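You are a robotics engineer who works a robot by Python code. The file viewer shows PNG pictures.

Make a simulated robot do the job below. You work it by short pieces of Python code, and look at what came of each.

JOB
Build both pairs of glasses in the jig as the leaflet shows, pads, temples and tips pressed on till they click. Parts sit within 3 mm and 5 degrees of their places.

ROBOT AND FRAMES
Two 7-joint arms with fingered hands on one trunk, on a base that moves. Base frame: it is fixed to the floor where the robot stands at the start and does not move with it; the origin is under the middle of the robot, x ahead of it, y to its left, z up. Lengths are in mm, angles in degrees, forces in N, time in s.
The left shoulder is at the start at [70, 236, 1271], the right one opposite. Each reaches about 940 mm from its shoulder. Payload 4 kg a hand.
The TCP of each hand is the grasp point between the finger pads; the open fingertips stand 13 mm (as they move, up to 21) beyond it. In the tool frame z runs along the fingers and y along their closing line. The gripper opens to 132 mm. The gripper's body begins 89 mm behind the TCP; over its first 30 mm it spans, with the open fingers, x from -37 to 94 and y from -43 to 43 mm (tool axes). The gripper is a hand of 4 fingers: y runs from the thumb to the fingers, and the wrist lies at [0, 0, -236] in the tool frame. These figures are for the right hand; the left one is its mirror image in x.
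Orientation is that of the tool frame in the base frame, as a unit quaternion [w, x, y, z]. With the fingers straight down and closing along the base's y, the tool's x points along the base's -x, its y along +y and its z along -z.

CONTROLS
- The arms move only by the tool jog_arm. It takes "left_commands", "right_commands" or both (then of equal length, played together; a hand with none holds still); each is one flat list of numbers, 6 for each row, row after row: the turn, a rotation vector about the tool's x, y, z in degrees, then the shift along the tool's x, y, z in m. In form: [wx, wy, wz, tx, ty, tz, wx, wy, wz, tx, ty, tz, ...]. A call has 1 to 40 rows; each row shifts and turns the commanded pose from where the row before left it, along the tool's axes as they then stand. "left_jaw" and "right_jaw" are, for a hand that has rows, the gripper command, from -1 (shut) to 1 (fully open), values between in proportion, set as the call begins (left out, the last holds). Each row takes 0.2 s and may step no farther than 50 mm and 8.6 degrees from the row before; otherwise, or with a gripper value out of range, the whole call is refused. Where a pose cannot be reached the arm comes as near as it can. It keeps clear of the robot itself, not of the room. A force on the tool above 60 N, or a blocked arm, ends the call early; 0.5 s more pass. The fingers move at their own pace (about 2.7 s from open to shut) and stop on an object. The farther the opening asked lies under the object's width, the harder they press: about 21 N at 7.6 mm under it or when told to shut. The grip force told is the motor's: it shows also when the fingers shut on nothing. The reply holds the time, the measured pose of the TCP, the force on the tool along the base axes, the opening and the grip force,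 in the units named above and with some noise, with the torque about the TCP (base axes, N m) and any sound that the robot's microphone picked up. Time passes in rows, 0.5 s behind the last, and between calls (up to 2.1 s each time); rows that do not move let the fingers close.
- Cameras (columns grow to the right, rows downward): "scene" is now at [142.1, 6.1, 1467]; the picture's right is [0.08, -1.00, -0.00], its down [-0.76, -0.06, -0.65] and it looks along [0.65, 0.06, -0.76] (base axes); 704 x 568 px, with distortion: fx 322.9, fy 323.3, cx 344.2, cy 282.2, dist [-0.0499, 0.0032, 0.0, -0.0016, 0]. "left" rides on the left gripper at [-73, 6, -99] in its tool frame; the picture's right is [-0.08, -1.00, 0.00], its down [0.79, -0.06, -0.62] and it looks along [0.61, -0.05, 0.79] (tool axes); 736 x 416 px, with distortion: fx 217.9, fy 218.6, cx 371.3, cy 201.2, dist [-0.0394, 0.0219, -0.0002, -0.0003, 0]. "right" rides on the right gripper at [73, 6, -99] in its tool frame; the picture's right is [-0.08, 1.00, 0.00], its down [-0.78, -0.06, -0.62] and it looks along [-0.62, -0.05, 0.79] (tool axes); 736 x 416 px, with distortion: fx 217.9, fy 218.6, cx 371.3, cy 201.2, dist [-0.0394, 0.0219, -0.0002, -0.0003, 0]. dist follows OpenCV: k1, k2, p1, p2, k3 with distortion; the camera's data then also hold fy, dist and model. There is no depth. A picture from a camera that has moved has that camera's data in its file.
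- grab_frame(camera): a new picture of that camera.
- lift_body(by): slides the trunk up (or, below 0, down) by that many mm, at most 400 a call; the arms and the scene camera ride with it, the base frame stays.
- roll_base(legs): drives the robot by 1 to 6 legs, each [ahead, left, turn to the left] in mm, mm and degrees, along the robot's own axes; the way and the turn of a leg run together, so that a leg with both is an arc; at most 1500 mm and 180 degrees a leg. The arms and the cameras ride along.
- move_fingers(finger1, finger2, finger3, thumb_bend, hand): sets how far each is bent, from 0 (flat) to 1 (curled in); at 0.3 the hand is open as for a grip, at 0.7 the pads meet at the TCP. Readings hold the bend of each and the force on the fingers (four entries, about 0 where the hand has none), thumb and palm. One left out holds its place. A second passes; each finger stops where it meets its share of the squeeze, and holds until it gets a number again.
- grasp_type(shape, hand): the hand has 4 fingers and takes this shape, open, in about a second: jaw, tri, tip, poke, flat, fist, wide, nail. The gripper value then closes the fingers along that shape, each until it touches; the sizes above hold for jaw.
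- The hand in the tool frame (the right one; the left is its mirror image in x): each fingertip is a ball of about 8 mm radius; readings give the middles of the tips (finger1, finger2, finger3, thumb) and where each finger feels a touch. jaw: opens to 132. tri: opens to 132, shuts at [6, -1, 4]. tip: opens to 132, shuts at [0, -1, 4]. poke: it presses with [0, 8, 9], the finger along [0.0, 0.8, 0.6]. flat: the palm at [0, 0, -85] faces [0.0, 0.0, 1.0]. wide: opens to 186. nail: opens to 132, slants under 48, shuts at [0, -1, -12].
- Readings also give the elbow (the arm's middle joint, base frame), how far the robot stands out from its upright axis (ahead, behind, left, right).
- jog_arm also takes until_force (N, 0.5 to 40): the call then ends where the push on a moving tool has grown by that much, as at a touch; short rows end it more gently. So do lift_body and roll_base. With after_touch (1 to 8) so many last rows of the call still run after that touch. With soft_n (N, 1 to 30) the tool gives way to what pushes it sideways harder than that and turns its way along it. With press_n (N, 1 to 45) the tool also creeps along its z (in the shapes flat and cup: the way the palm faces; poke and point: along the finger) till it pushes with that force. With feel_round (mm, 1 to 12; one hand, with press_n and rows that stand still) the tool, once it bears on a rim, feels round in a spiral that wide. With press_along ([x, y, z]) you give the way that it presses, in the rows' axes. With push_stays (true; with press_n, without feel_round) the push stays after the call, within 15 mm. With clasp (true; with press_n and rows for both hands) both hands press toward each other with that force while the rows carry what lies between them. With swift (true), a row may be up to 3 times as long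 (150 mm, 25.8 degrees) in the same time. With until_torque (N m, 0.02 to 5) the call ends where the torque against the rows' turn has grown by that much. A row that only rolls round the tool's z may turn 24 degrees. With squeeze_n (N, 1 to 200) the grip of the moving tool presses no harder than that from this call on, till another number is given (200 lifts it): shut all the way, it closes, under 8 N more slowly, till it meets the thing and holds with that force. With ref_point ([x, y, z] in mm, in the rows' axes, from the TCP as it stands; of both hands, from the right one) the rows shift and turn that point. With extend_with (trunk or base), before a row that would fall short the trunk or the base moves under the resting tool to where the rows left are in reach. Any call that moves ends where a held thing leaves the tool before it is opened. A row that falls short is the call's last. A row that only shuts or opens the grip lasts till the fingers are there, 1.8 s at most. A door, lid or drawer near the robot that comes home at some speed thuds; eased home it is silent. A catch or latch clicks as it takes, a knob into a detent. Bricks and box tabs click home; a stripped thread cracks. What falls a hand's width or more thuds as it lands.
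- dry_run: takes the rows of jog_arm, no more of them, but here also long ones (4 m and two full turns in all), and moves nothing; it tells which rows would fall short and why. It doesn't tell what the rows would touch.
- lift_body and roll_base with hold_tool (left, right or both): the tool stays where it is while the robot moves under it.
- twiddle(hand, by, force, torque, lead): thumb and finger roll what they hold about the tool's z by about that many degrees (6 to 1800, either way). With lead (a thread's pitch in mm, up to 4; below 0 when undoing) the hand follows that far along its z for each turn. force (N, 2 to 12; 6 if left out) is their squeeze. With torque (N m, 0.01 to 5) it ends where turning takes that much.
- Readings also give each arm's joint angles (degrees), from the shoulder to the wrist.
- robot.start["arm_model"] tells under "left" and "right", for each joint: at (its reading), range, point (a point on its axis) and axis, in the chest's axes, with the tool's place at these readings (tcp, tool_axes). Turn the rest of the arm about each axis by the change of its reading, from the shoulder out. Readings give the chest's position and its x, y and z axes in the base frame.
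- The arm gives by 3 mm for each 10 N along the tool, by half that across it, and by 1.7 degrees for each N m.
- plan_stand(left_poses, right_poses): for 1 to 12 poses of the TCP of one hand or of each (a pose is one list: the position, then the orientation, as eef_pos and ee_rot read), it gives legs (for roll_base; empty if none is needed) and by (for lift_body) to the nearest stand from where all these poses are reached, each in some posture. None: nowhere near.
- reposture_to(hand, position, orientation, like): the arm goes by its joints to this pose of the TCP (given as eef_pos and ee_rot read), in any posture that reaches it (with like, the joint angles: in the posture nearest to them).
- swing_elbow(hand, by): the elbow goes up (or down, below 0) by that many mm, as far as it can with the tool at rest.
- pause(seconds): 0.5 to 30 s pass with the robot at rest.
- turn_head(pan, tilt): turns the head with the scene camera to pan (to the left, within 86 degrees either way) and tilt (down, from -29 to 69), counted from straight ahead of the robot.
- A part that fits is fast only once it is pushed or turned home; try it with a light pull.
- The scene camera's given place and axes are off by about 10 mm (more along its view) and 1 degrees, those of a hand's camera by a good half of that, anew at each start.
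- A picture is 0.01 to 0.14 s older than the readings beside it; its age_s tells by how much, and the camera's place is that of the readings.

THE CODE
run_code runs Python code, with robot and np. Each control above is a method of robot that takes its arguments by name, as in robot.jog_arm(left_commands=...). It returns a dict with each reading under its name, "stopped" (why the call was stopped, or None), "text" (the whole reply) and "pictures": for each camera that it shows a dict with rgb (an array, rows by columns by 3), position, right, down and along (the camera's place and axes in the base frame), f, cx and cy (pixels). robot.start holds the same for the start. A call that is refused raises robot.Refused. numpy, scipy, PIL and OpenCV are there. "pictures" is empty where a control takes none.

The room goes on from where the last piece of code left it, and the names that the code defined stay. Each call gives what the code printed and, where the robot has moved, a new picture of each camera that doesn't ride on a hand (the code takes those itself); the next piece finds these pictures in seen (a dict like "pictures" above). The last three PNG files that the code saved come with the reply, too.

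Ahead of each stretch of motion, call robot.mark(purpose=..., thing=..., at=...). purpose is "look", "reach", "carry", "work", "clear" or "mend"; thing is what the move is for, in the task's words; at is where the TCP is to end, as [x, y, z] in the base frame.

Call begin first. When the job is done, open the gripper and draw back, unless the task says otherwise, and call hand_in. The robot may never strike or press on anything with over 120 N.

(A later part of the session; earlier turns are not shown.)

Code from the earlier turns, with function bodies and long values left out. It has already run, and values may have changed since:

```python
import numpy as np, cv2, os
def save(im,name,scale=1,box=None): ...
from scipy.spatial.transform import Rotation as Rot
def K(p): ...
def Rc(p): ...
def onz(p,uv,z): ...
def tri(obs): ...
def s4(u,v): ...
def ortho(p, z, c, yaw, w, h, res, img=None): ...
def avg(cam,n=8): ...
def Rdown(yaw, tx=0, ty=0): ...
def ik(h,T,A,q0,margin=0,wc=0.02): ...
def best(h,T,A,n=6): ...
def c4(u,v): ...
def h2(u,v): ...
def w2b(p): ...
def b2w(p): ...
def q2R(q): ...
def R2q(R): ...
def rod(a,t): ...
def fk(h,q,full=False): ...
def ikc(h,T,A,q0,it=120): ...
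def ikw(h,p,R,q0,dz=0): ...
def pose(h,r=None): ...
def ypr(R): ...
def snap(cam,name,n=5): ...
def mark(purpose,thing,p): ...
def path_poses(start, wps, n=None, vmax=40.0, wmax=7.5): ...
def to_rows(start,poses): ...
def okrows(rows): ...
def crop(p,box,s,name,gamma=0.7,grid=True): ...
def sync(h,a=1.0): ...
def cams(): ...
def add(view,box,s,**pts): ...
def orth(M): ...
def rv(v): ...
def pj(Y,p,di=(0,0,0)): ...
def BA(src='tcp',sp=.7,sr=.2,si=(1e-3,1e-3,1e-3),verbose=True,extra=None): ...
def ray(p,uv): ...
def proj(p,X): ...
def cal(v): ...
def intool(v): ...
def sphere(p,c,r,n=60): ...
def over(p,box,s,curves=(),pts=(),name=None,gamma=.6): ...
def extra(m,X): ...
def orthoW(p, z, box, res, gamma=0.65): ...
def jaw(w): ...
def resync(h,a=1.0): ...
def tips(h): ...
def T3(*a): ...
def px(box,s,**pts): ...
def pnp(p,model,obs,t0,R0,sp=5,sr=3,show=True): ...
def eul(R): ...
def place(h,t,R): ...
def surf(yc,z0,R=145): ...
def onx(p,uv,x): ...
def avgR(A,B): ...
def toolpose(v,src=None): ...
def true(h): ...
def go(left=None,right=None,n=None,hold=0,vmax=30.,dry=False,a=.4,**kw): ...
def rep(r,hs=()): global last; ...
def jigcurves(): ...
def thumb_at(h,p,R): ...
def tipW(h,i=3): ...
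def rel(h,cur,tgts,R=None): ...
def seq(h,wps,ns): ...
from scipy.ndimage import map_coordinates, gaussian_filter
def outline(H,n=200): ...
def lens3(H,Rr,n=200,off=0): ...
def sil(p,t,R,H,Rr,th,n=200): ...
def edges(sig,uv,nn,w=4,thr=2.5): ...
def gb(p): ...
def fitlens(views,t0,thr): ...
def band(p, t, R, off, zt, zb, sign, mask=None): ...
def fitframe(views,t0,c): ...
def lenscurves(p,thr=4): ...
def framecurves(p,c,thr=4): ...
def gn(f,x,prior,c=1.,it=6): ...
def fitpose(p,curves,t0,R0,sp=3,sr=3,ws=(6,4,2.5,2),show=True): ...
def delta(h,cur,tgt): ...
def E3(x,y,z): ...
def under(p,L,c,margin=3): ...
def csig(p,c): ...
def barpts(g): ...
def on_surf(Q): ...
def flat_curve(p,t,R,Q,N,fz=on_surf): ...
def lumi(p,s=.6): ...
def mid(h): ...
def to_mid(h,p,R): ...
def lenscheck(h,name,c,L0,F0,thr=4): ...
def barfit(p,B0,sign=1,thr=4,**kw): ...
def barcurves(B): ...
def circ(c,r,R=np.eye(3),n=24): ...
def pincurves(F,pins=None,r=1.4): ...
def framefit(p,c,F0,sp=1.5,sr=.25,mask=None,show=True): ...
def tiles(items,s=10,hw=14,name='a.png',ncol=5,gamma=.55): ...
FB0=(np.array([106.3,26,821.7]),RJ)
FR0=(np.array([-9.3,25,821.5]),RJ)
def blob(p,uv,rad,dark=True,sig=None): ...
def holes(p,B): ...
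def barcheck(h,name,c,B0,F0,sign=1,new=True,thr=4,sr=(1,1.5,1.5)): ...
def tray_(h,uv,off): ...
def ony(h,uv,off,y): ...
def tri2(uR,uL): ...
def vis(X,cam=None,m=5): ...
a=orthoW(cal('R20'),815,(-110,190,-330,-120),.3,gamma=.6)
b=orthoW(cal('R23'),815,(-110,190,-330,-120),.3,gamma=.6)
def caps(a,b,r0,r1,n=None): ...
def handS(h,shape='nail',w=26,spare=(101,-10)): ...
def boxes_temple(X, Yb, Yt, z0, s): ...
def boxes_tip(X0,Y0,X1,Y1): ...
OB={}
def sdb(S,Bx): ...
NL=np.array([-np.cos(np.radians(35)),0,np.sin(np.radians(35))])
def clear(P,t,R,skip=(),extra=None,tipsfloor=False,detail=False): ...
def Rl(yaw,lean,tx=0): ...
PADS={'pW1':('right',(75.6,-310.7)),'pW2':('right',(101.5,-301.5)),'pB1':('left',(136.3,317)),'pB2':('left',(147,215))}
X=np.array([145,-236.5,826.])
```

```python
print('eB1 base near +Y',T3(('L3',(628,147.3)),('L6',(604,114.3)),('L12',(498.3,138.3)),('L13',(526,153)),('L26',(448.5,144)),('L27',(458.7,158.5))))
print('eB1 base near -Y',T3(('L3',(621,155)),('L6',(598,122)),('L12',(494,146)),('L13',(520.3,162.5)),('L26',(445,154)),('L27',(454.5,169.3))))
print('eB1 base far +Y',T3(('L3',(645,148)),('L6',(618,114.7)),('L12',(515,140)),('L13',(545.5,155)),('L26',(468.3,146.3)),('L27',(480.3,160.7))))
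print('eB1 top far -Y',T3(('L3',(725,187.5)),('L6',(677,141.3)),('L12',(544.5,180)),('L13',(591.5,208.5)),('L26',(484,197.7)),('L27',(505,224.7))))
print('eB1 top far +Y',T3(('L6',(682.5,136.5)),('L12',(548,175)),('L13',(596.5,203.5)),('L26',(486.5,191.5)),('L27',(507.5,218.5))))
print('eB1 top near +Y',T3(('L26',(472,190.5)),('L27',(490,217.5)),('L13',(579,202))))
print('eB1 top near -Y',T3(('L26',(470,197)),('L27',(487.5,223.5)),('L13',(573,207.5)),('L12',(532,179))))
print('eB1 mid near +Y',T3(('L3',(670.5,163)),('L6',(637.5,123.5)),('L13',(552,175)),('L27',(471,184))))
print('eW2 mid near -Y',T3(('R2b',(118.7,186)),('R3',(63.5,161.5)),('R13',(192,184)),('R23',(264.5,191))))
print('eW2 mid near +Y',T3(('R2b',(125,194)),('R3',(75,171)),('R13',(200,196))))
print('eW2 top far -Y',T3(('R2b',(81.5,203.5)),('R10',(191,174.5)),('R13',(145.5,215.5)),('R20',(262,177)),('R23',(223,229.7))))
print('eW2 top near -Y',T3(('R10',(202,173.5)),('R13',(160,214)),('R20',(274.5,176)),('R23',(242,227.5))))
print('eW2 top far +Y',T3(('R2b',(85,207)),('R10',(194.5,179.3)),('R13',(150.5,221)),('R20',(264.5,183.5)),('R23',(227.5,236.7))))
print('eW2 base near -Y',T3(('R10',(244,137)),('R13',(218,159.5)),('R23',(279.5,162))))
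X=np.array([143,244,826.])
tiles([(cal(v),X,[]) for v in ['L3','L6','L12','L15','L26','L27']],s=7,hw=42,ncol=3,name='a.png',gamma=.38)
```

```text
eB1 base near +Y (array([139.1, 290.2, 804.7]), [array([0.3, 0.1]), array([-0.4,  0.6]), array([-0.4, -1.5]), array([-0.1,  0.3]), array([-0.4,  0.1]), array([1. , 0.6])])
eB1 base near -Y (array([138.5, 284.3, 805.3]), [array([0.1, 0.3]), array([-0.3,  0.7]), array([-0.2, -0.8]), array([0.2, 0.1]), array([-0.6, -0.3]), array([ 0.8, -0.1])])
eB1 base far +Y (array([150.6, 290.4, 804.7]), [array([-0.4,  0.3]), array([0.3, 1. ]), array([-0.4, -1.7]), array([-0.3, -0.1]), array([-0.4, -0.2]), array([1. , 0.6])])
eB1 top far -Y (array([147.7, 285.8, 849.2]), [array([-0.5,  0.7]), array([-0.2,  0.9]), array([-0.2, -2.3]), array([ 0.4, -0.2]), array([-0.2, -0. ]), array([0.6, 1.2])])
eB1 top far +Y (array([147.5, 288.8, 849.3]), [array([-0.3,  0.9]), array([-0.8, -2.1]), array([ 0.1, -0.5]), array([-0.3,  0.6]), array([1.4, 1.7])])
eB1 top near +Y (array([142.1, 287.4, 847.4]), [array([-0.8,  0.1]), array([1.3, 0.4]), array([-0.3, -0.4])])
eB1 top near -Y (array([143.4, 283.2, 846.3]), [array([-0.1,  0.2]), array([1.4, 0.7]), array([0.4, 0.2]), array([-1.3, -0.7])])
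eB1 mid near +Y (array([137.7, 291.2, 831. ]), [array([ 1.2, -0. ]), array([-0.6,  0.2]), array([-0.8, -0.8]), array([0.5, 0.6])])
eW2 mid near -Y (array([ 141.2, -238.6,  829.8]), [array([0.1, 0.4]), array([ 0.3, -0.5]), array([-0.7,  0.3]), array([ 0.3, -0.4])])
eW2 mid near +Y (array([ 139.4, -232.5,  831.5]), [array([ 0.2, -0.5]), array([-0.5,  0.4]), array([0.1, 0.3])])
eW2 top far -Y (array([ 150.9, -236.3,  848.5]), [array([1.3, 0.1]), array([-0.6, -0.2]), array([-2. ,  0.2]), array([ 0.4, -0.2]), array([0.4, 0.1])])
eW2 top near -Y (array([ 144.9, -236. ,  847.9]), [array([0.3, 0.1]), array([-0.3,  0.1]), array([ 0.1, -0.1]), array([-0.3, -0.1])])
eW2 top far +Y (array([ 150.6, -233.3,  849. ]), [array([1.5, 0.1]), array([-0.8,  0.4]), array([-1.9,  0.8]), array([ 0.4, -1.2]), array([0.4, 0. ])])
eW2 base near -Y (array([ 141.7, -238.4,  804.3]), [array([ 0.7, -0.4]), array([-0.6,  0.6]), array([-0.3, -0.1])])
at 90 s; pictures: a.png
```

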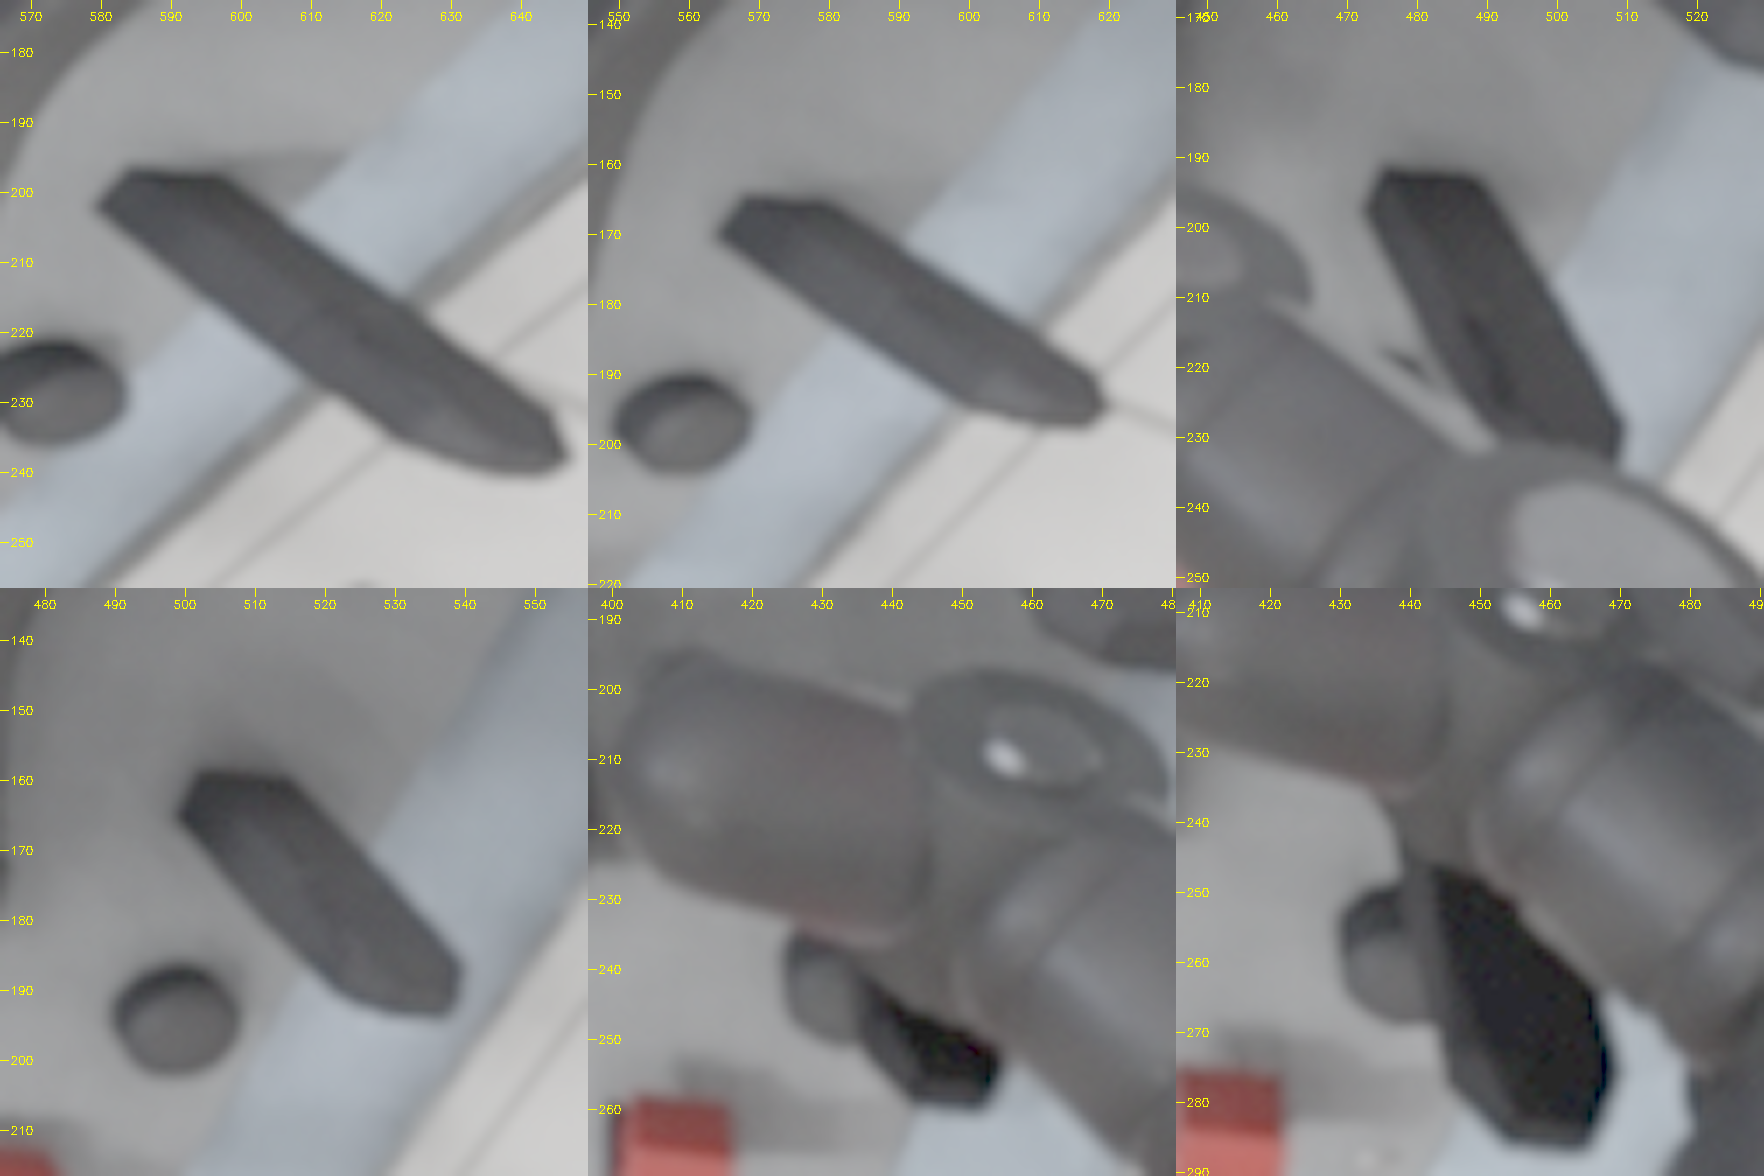

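```python
print('eB2 base near +Y',T3(('L3',(584.3,196.7)),('L6',(568,164.5)),('L12',(475.3,191.7)),('L15',(501.8,158.7))))
print('eB2 base near -Y',T3(('L3',(579,202)),('L6',(563.8,170)),('L12',(472.5,197.5)),('L15',(499,165))))
print('eB2 base far +Y',T3(('L3',(597.5,198)),('L6',(580.5,165.3)),('L12',(488.7,193)),('L15',(515,160))))
print('eB2 top far -Y',T3(('L3',(644,240.5)),('L6',(617,197.5)),('L15',(537.3,194)),('L26',(453,259.7)),('L27',(466.3,285.5))))
```

```text
eB2 base near +Y (array([138.8, 246.7, 805.8]), [array([0.5, 0.1]), array([-0.1,  0.4]), array([-0.6, -1.3]), array([0.3, 0.8])])
eB2 base near -Y (array([139.1, 240.6, 805.3]), [array([0.6, 0.1]), array([-0.2,  0.5]), array([-0.3, -1.3]), array([0. , 0.6])])
eB2 base far +Y (array([149.1, 247.4, 807.1]), [array([ 0.8, -0.1]), array([-0.3,  0.5]), array([-0.3, -1.2]), array([-0. ,  0.7])])
eB2 top far -Y (array([148.2, 242.3, 848.6]), [array([-0.3, -0.8]), array([-0.4, -0. ]), array([0.2, 0.1]), array([ 0.2, -0.2]), array([-0. ,  1.3])])
at 90 s; pictures: none, as the robot has not moved
```

```python
from scipy.spatial import ConvexHull
def hull_s(uv,step=1.2):
    v=ConvexHull(uv).vertices;I=[];J=[];U=[];Nn=[]
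    for a,b in zip(v,np.roll(v,-1)):
        d=uv[b]-uv[a];L=np.linalg.norm(d);n=max(1,int(round(L/step)))
        for k in range(n): I.append(a);J.append(b);U.append((k+.5)/n);Nn.append([d[1]/L,-d[0]/L])
    return np.array(I),np.array(J),np.array(U)[:,None],np.array(Nn)
def silfit(obs,fn,x0,prior,ws=(5,3,2,1.5),show=True):
    # obs: (p,sig,thr,mask(uv,nn,X)->bool or None); fn(x)-> list of convex point sets
    x0=np.array(x0,float);x=np.zeros(len(x0));prior=np.array(prior,float)
    for w in ws:
        E=[]
        for p,sg,thr,mk in obs:
            UV=[proj(p,X) for X in fn(x0+x)]
            for bi,(X,uv) in enumerate(zip(fn(x0+x),UV)):
                I,J,U,Nn=hull_s(uv);q=uv[I]*(1-U)+uv[J]*U;e,ok=edges(sg,q,Nn,w,thr)
                for bj,uv2 in enumerate(UV):
                    if bj!=bi:
                        eq=ConvexHull(uv2).equations;ok&=((q+Nn*1.0)@eq[:,:2].T+eq[:,2]).max(1)>0
                if mk is not None: ok&=mk(q,Nn,X[I]*(1-U)+X[J]*U)
                E.append((p,bi,I[ok],J[ok],U[ok],Nn[ok],e[ok]))
        def f(x):
            XX=fn(x0+x);o=[]
            for p,bi,I,J,U,Nn,e in E:
                if len(I): o.append(((proj(p,XX[bi][I]*(1-U)+XX[bi][J]*U)-e)*Nn).sum(1))
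            return np.concatenate(o)
        x,r0,sd=gn(f,x,prior,c=w/4,it=4)
    global SILE;SILE=E
    if show:
        with np.printoptions(precision=2): print(x0+x,'medres',round(np.median(np.abs(r0)),2),[len(e[2]) for e in E],'sd',sd)
    return x0+x
def cyl(c,r,h,R=np.eye(3),n=41): return np.vstack([circ(c,r,R,n)[:-1],circ(np.array(c)+R[:,2]*h,r,R,n)[:-1]])
def hullc(p,X):
    v=ConvexHull(proj(p,X)).vertices;return X[np.r_[v,v[0]]]
def drawfit(p,bodies,s=8,hw=30,gamma=.5,c=None,extra=()):
    u=np.round(proj(p,np.vstack(bodies).mean(0) if c is None else c)[0]).astype(int);u=np.clip(u,[hw,hw],[736-hw,416-hw]);box=np.array([u[0]-hw,u[1]-hw,u[0]+hw,u[1]+hw])
    im=over(p,box,s,list(extra),gamma=gamma)
    for X in bodies:
        uv=(proj(p,hullc(p,X))-box[:2]+.5)*s-.5;cv2.polylines(im,[np.round(uv*8).astype(np.int32)],False,(0,255,0),1,cv2.LINE_AA,3)
    for e in SILE:
        if e[0] is p:
            for q in e[6]: cv2.circle(im,tuple(int(a) for a in (q-box[:2]+.5)*s),1,(255,60,60),-1)
    return im
def grid(ims,n,name):
    ims=list(ims)
    while len(ims)%n: ims.append(ims[0]*0)
    save(np.vstack([np.hstack(ims[i:i+n]) for i in range(0,len(ims),n)]),name)
ps=[cal(v) for v in ['L3','L6','L12','L15','L26','L27']]
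xb1=silfit([(p,-lumi(p),1.5,None) for p in ps],lambda x:[cyl([x[0],x[1],x[2]],x[3],x[4])],[136.3,317,804,7.5,10],[3,3,1,1,3])
ims=[drawfit(p,[cyl(xb1[:3],xb1[3],xb1[4])],5,30) for p in ps]
ps2=[ps[0],ps[1],ps[3],cal('L2b')]
xb2=silfit([(p,-lumi(p),1.5,None) for p in ps2],lambda x:[cyl([x[0],x[1],x[2]],x[3],x[4])],[147,215,*xb1[2:]],[3,3,.5,.3,.3])
ims+=[drawfit(p,[cyl(xb2[:3],xb2[3],xb2[4])],5,30) for p in ps2+ps[4:]]
ps3=[cal(v) for v in ['R0','R2b','R3','R10','R20']]
for c in [(75.6,-310.7),(101.5,-301.5)]:
    pp=ps3[:2] if c[0]<80 else ps3
    xw=silfit([(p,lumi(p),3,None) for p in pp],lambda x:[np.array(circ([x[0],x[1],x[2]],x[3],n=41)[:-1])],[*c,814,7.7],[3,3,2,1],ws=(3,2,1.5))
    ims+=[drawfit(p,[cyl([xw[0],xw[1],804],xw[3],xw[2]-804)],5,30,.8) for p in pp[:4]]
grid(ims,6,'a.png')
```

```text
[136.57 317.25 805.79   7.16   7.97] medres 0.36 [109, 88, 21, 72, 49, 100] sd [0.11 0.05 0.18 0.05 0.2 ]
[148.67 213.63 805.66   6.97   7.83] medres 0.28 [54, 52, 50, 52] sd [0.4  0.27 0.35 0.11 0.23]
[  75.84 -310.03  814.14    7.51] medres 0.21 [40, 68] sd [1.27 0.15 1.43 0.11]
[ 101.76 -300.67  813.79    7.64] medres 0.33 [40, 67, 91, 54, 28] sd [0.13 0.07 0.15 0.05]
at 90 s; pictures: a.png
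```

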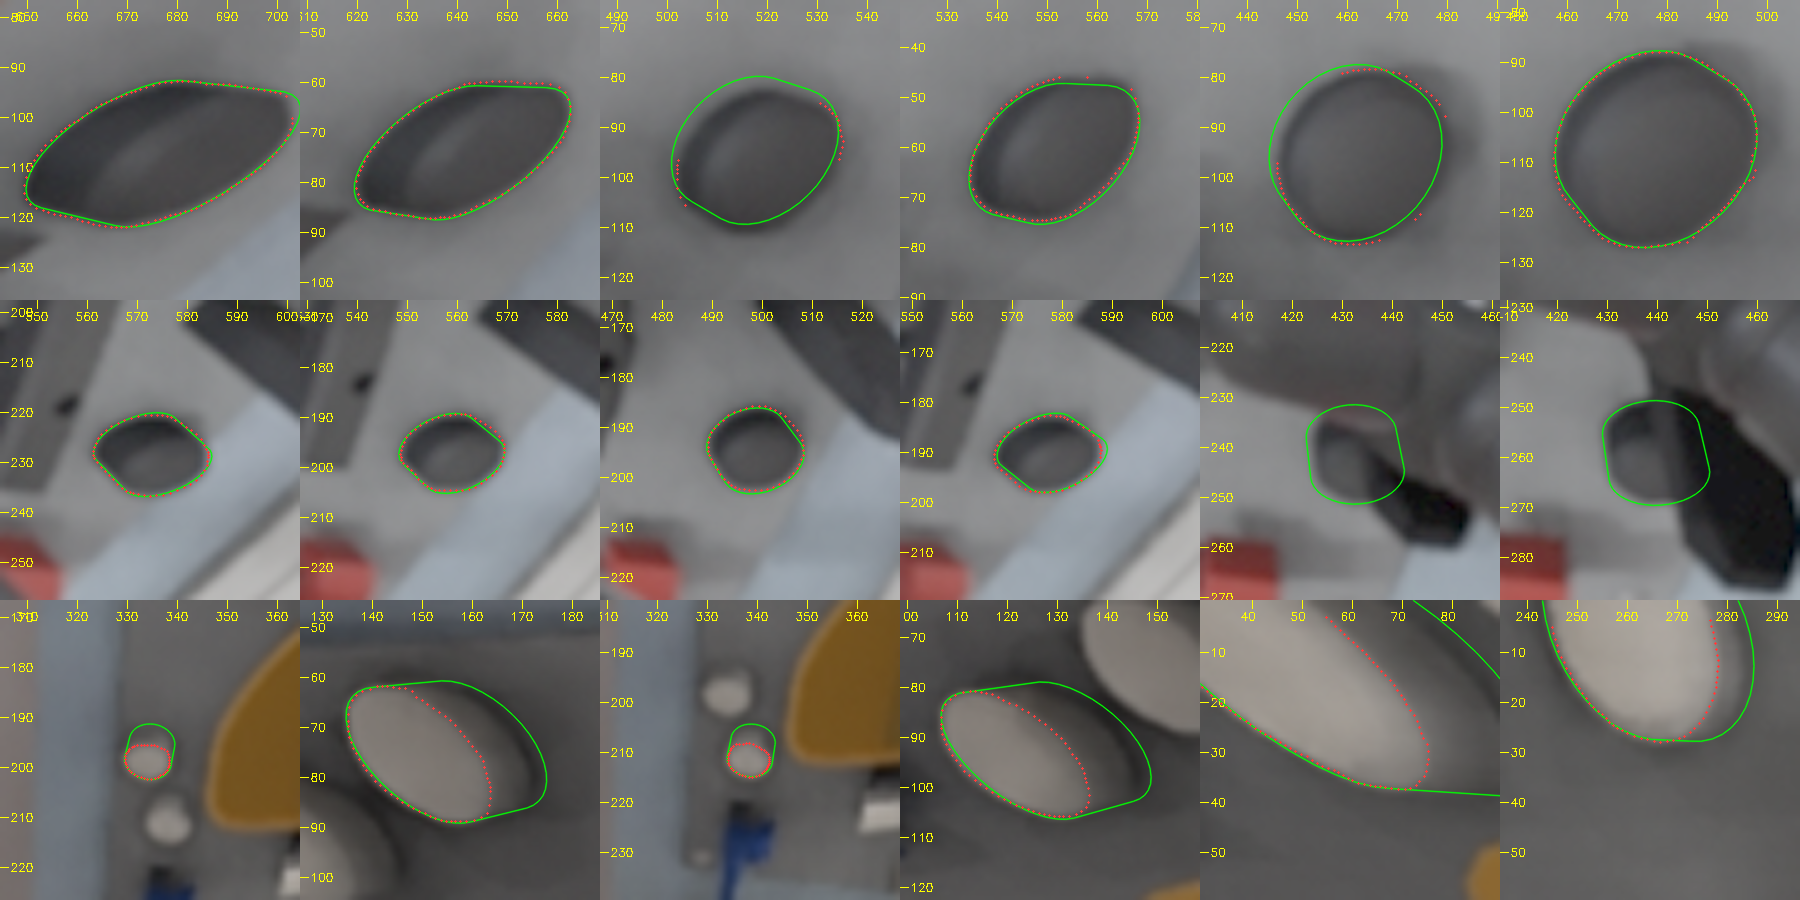

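```python
X=np.array([134,184,903.])
print([(a,tuple(b),int(c)) for a,b,c in vis(X)])
X2=np.array([135,-131,903.])
print([(a,tuple(b),int(c)) for a,b,c in vis(X2)])
tiles([(cal(v),X+[0,0,8],[]) for v in ['L2b','L3','L6','L15','R7','R9']]+[(cal(v),X2+[0,0,8],[]) for v in ['R0','R2b','R3','R6','R10','R20']],s=5,hw=45,ncol=4,name='a.png',gamma=.6)
```

```text
[('R0', (np.float64(612.0), np.float64(298.0)), 582), ('R1', (np.float64(483.0), np.float64(395.0)), 557), ('R1b', (np.float64(483.0), np.float64(396.0)), 556), ('R2', (np.float64(275.0), np.float64(409.0)), 551), ('L2', (np.float64(631.0), np.float64(294.0)), 258), ('R2b', (np.float64(275.0), np.float64(410.0)), 551), ('L2b', (np.float64(632.0), np.float64(295.0)), 258), ('L3', (np.float64(632.0), np.float64(363.0)), 245), ('R6', (np.float64(294.0), np.float64(380.0)), 364), ('L6', (np.float64(603.0), np.float64(305.0)), 242), ('R7', (np.float64(335.0), np.float64(402.0)), 238), ('R9', (np.float64(334.0), np.float64(384.0)), 242), ('L12', (np.float64(479.0), np.float64(362.0)), 178), ('R15', (np.float64(335.0), np.float64(389.0)), 242), ('L15', (np.float64(513.0), np.float64(309.0)), 187), ('R16', (np.float64(333.0), np.float64(410.0)), 238), ('R17', (np.float64(334.0), np.float64(410.0)), 240), ('R19', (np.float64(335.0), np.float64(377.0)), 243), ('L26', (np.float64(412.0), np.float64(408.0)), 159)]
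[('R0', (np.float64(439.0), np.float64(280.0)), 374), ('R1', (np.float64(339.0), np.float64(356.0)), 323), ('L1', (np.float64(725.0), np.float64(261.0)), 465), ('R1b', (np.float64(339.0), np.float64(356.0)), 323), ('L1b', (np.float64(727.0), np.float64(261.0)), 466), ('R2', (np.float64(145.0), np.float64(341.0)), 290), ('L2', (np.float64(473.0), np.float64(395.0)), 502), ('R2b', (np.float64(146.0), np.float64(340.0)), 289), ('L2b', (np.float64(473.0), np.float64(395.0)), 501), ('R3', (np.float64(99.0), np.float64(372.0)), 242), ('R6', (np.float64(25.0), np.float64(131.0)), 143), ('L6', (np.float64(458.0), np.float64(401.0)), 496), ('R10', (np.float64(257.0), np.float64(365.0)), 182), ('L10', (np.float64(542.0), np.float64(400.0)), 286), ('R12', (np.float64(253.0), np.float64(405.0)), 175), ('L15', (np.float64(416.0), np.float64(406.0)), 470), ('R20', (np.float64(321.0), np.float64(374.0)), 168), ('L20', (np.float64(541.0), np.float64(390.0)), 287), ('L21', (np.float64(550.0), np.float64(405.0)), 286), ('L22', (np.float64(550.0), np.float64(406.0)), 284), ('L23', (np.float64(550.0), np.float64(406.0)), 284), ('L24', (np.float64(550.0), np.float64(403.0)), 287), ('L25', (np.float64(532.0), np.float64(370.0)), 291)]
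at 90 s; pictures: a.png
```

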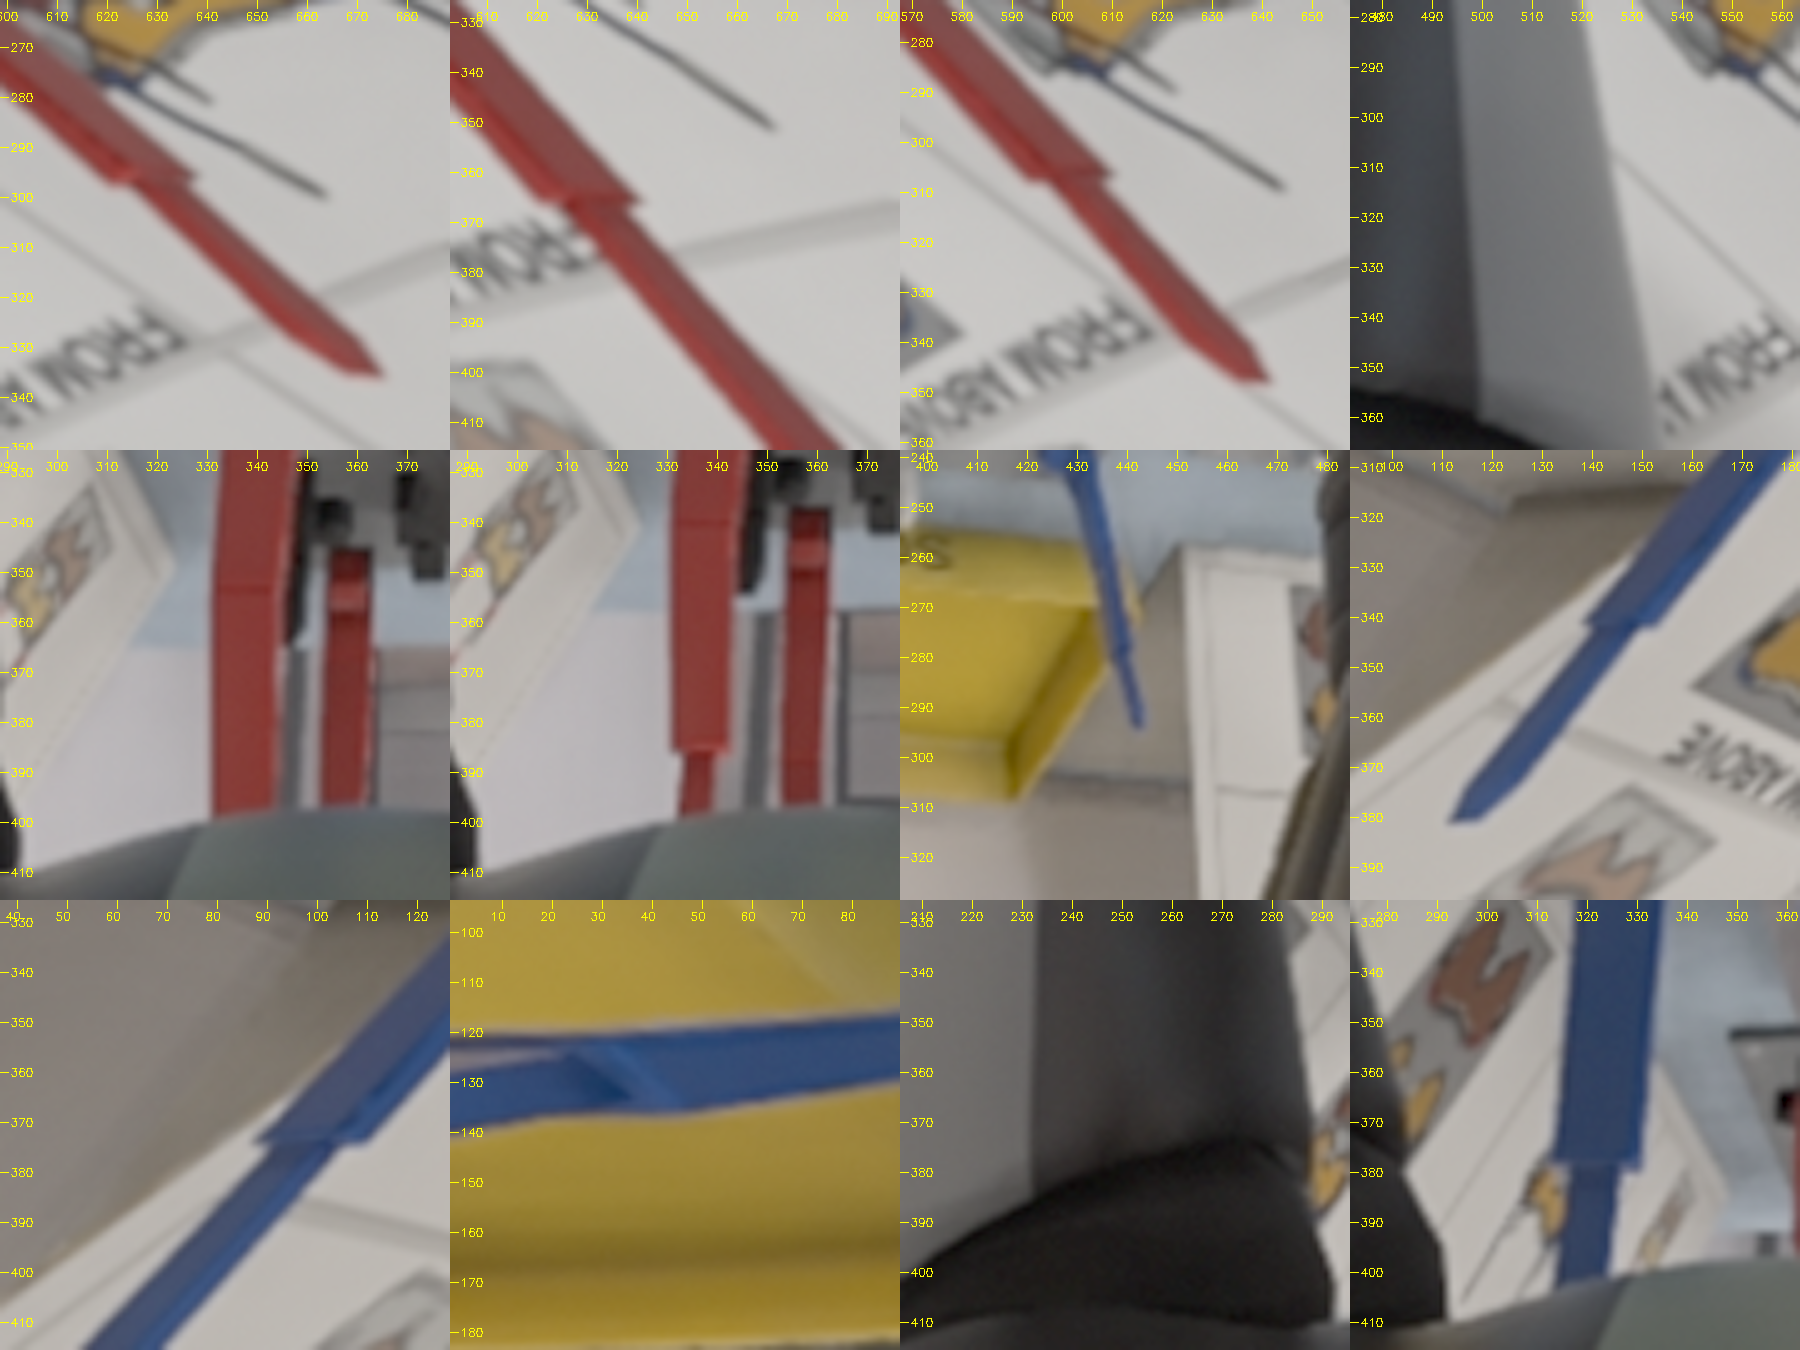

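```python
def rect(z,a,b,o,x0=0): return np.array([[x0+i*a,o+j*b,z] for i in [1,-1] for j in [1,-1]])
TG0=np.array([6.2,3.7,10, 6.2,3,0, 42,6,2.8,1.5, 89.5,5,2.5,4, 2.8,1.5,108,113, 12.5,-5,3.5,7.5])
def templeB(G,s):
    a0,b0,hs,a1,b1,o1,z2,a2,b2,o2,z3,a3,b3,o3,a4,b4,z4,z5,ty,tz0,tz1,tz2=G
    Bs=[np.vstack([rect(0,a0,b0,0),rect(hs,a0,b0,0)]),np.vstack([rect(hs,a1,b1,o1),rect(z2,a2,b2,o2)]),np.vstack([rect(z2,a2,b2,o2),rect(z3,a3,b3,o3)]),
        np.vstack([rect(z3,a4,b4,o3),rect(z4,a4,b4,o3),rect(z5,a4*.62,b4*.5,o3)]),
        np.array([[i*5.8,y,z] for i in [1,-1] for y,z in [(ty,tz0),(ty,tz1),(ty-5,tz2),(ty-5,tz0)]]),np.array([[i*5.8,y,z] for i in [1,-1] for y,z in [(b0,tz2),(ty-5,tz2),(ty-5,1),(b0,1)]])]
    return [B_*[1,s,1] for B_ in Bs]
def tsig(p,c):
    im=p['rgb'].astype(float)
    return gaussian_filter(im[...,0]-im[...,1]*1.4+.4*im[...,2] if c=='red' else im[...,2]-im[...,0],.6)
vb=['R0','R2b','R3','R4','R6','R20','R23'];pb=[cal(v) for v in vb]
pr=np.r_[3,3,3,1,1,3,[.7,.7,2, .7,.7,1, 6,.7,.7,2, 3,.7,.7,3, .7,.5,3,3, 1,2,2,2]]
fnB=lambda x:[x[:3]+B_@rv(x[3:6]).T for B_ in templeB(x[6:],-1)]
xB=silfit([(p,tsig(p,'blue'),3,None) for p in pb],fnB,np.r_[135.5,-126.5,815.5,0,0,0,TG0],pr*np.r_[1,1,1,.01,1,1,np.ones(22)],ws=(5,4,3,2))
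grid([drawfit(p,fnB(xB),3,110,.6,c=xB[:3]+[0,0,60]) for p in pb[1:]],3,'a.png')
vr=['L2b','L3','L6','R7','R9','R29','L26','L27'];prr=[cal(v) for v in vr]
fnR=lambda x:[x[:3]+B_@rv(x[3:6]).T for B_ in templeB(x[6:],1)]
xR=silfit([(p,tsig(p,'red'),3,None) for p in prr],fnR,np.r_[134,180,815.5,0,0,0,xB[6:]],pr*np.r_[1,1,1,.01,1,1,np.ones(22)],ws=(5,4,3,2))
grid([drawfit(p,fnR(xR),3,100,.6,c=xR[:3]+[0,0,60]) for p in [prr[i] for i in [0,1,2,4,5,6]]],3,'b.png')
```

```text
[ 137.02 -125.81  815.24    0.     -1.76   -0.69    7.22    3.78   11.16    8.12    2.57   -0.11   46.48    6.      2.18    1.65   89.18    4.92
    1.79    5.56    3.3     0.77  108.67  113.22   12.68   -4.98    2.81    6.64] medres 0.26 [12, 21, 42, 28, 14, 5, 0, 4, 102, 88, 8, 0, 5, 58, 164, 80, 33, 3, 28, 113, 137, 0, 38, 6, 38, 79, 160, 17, 39, 11, 16, 67, 116, 41, 32, 6, 18, 94, 59, 0, 38, 7] sd [0.08 0.12 0.24 0.01 0.08 0.57 0.15 0.14 0.62 0.13 0.15 0.16 0.61 0.09 0.1  0.14 0.32 0.11 0.09 0.15 0.11 0.1  1.08 0.33 0.16 0.3  0.5  0.33]
[134.98 177.73 816.34  -0.    -0.74   1.65   7.66   3.25  11.71   7.95   2.02  -0.33  47.5    6.6    1.16   1.33  87.68   4.91   1.61   4.23   3.29
   0.72 107.32 111.68  13.06  -5.71   2.3    5.92] medres 0.49 [22, 66, 110, 102, 21, 8, 7, 68, 144, 100, 29, 4, 22, 63, 106, 97, 28, 8, 22, 68, 93, 0, 3, 4, 32, 63, 64, 1, 8, 3, 37, 76, 33, 0, 11, 0, 27, 79, 47, 0, 34, 3, 30, 93, 16, 0, 37, 7] sd [0.09 0.21 0.25 0.01 0.11 0.78 0.13 0.26 0.63 0.13 0.25 0.27 0.56 0.11 0.17 0.24 0.32 0.25 0.23 0.26 0.36 0.3  0.97 0.31 0.34 0.38 0.87 0.44]
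at 90 s; pictures: a.png, b.png
```

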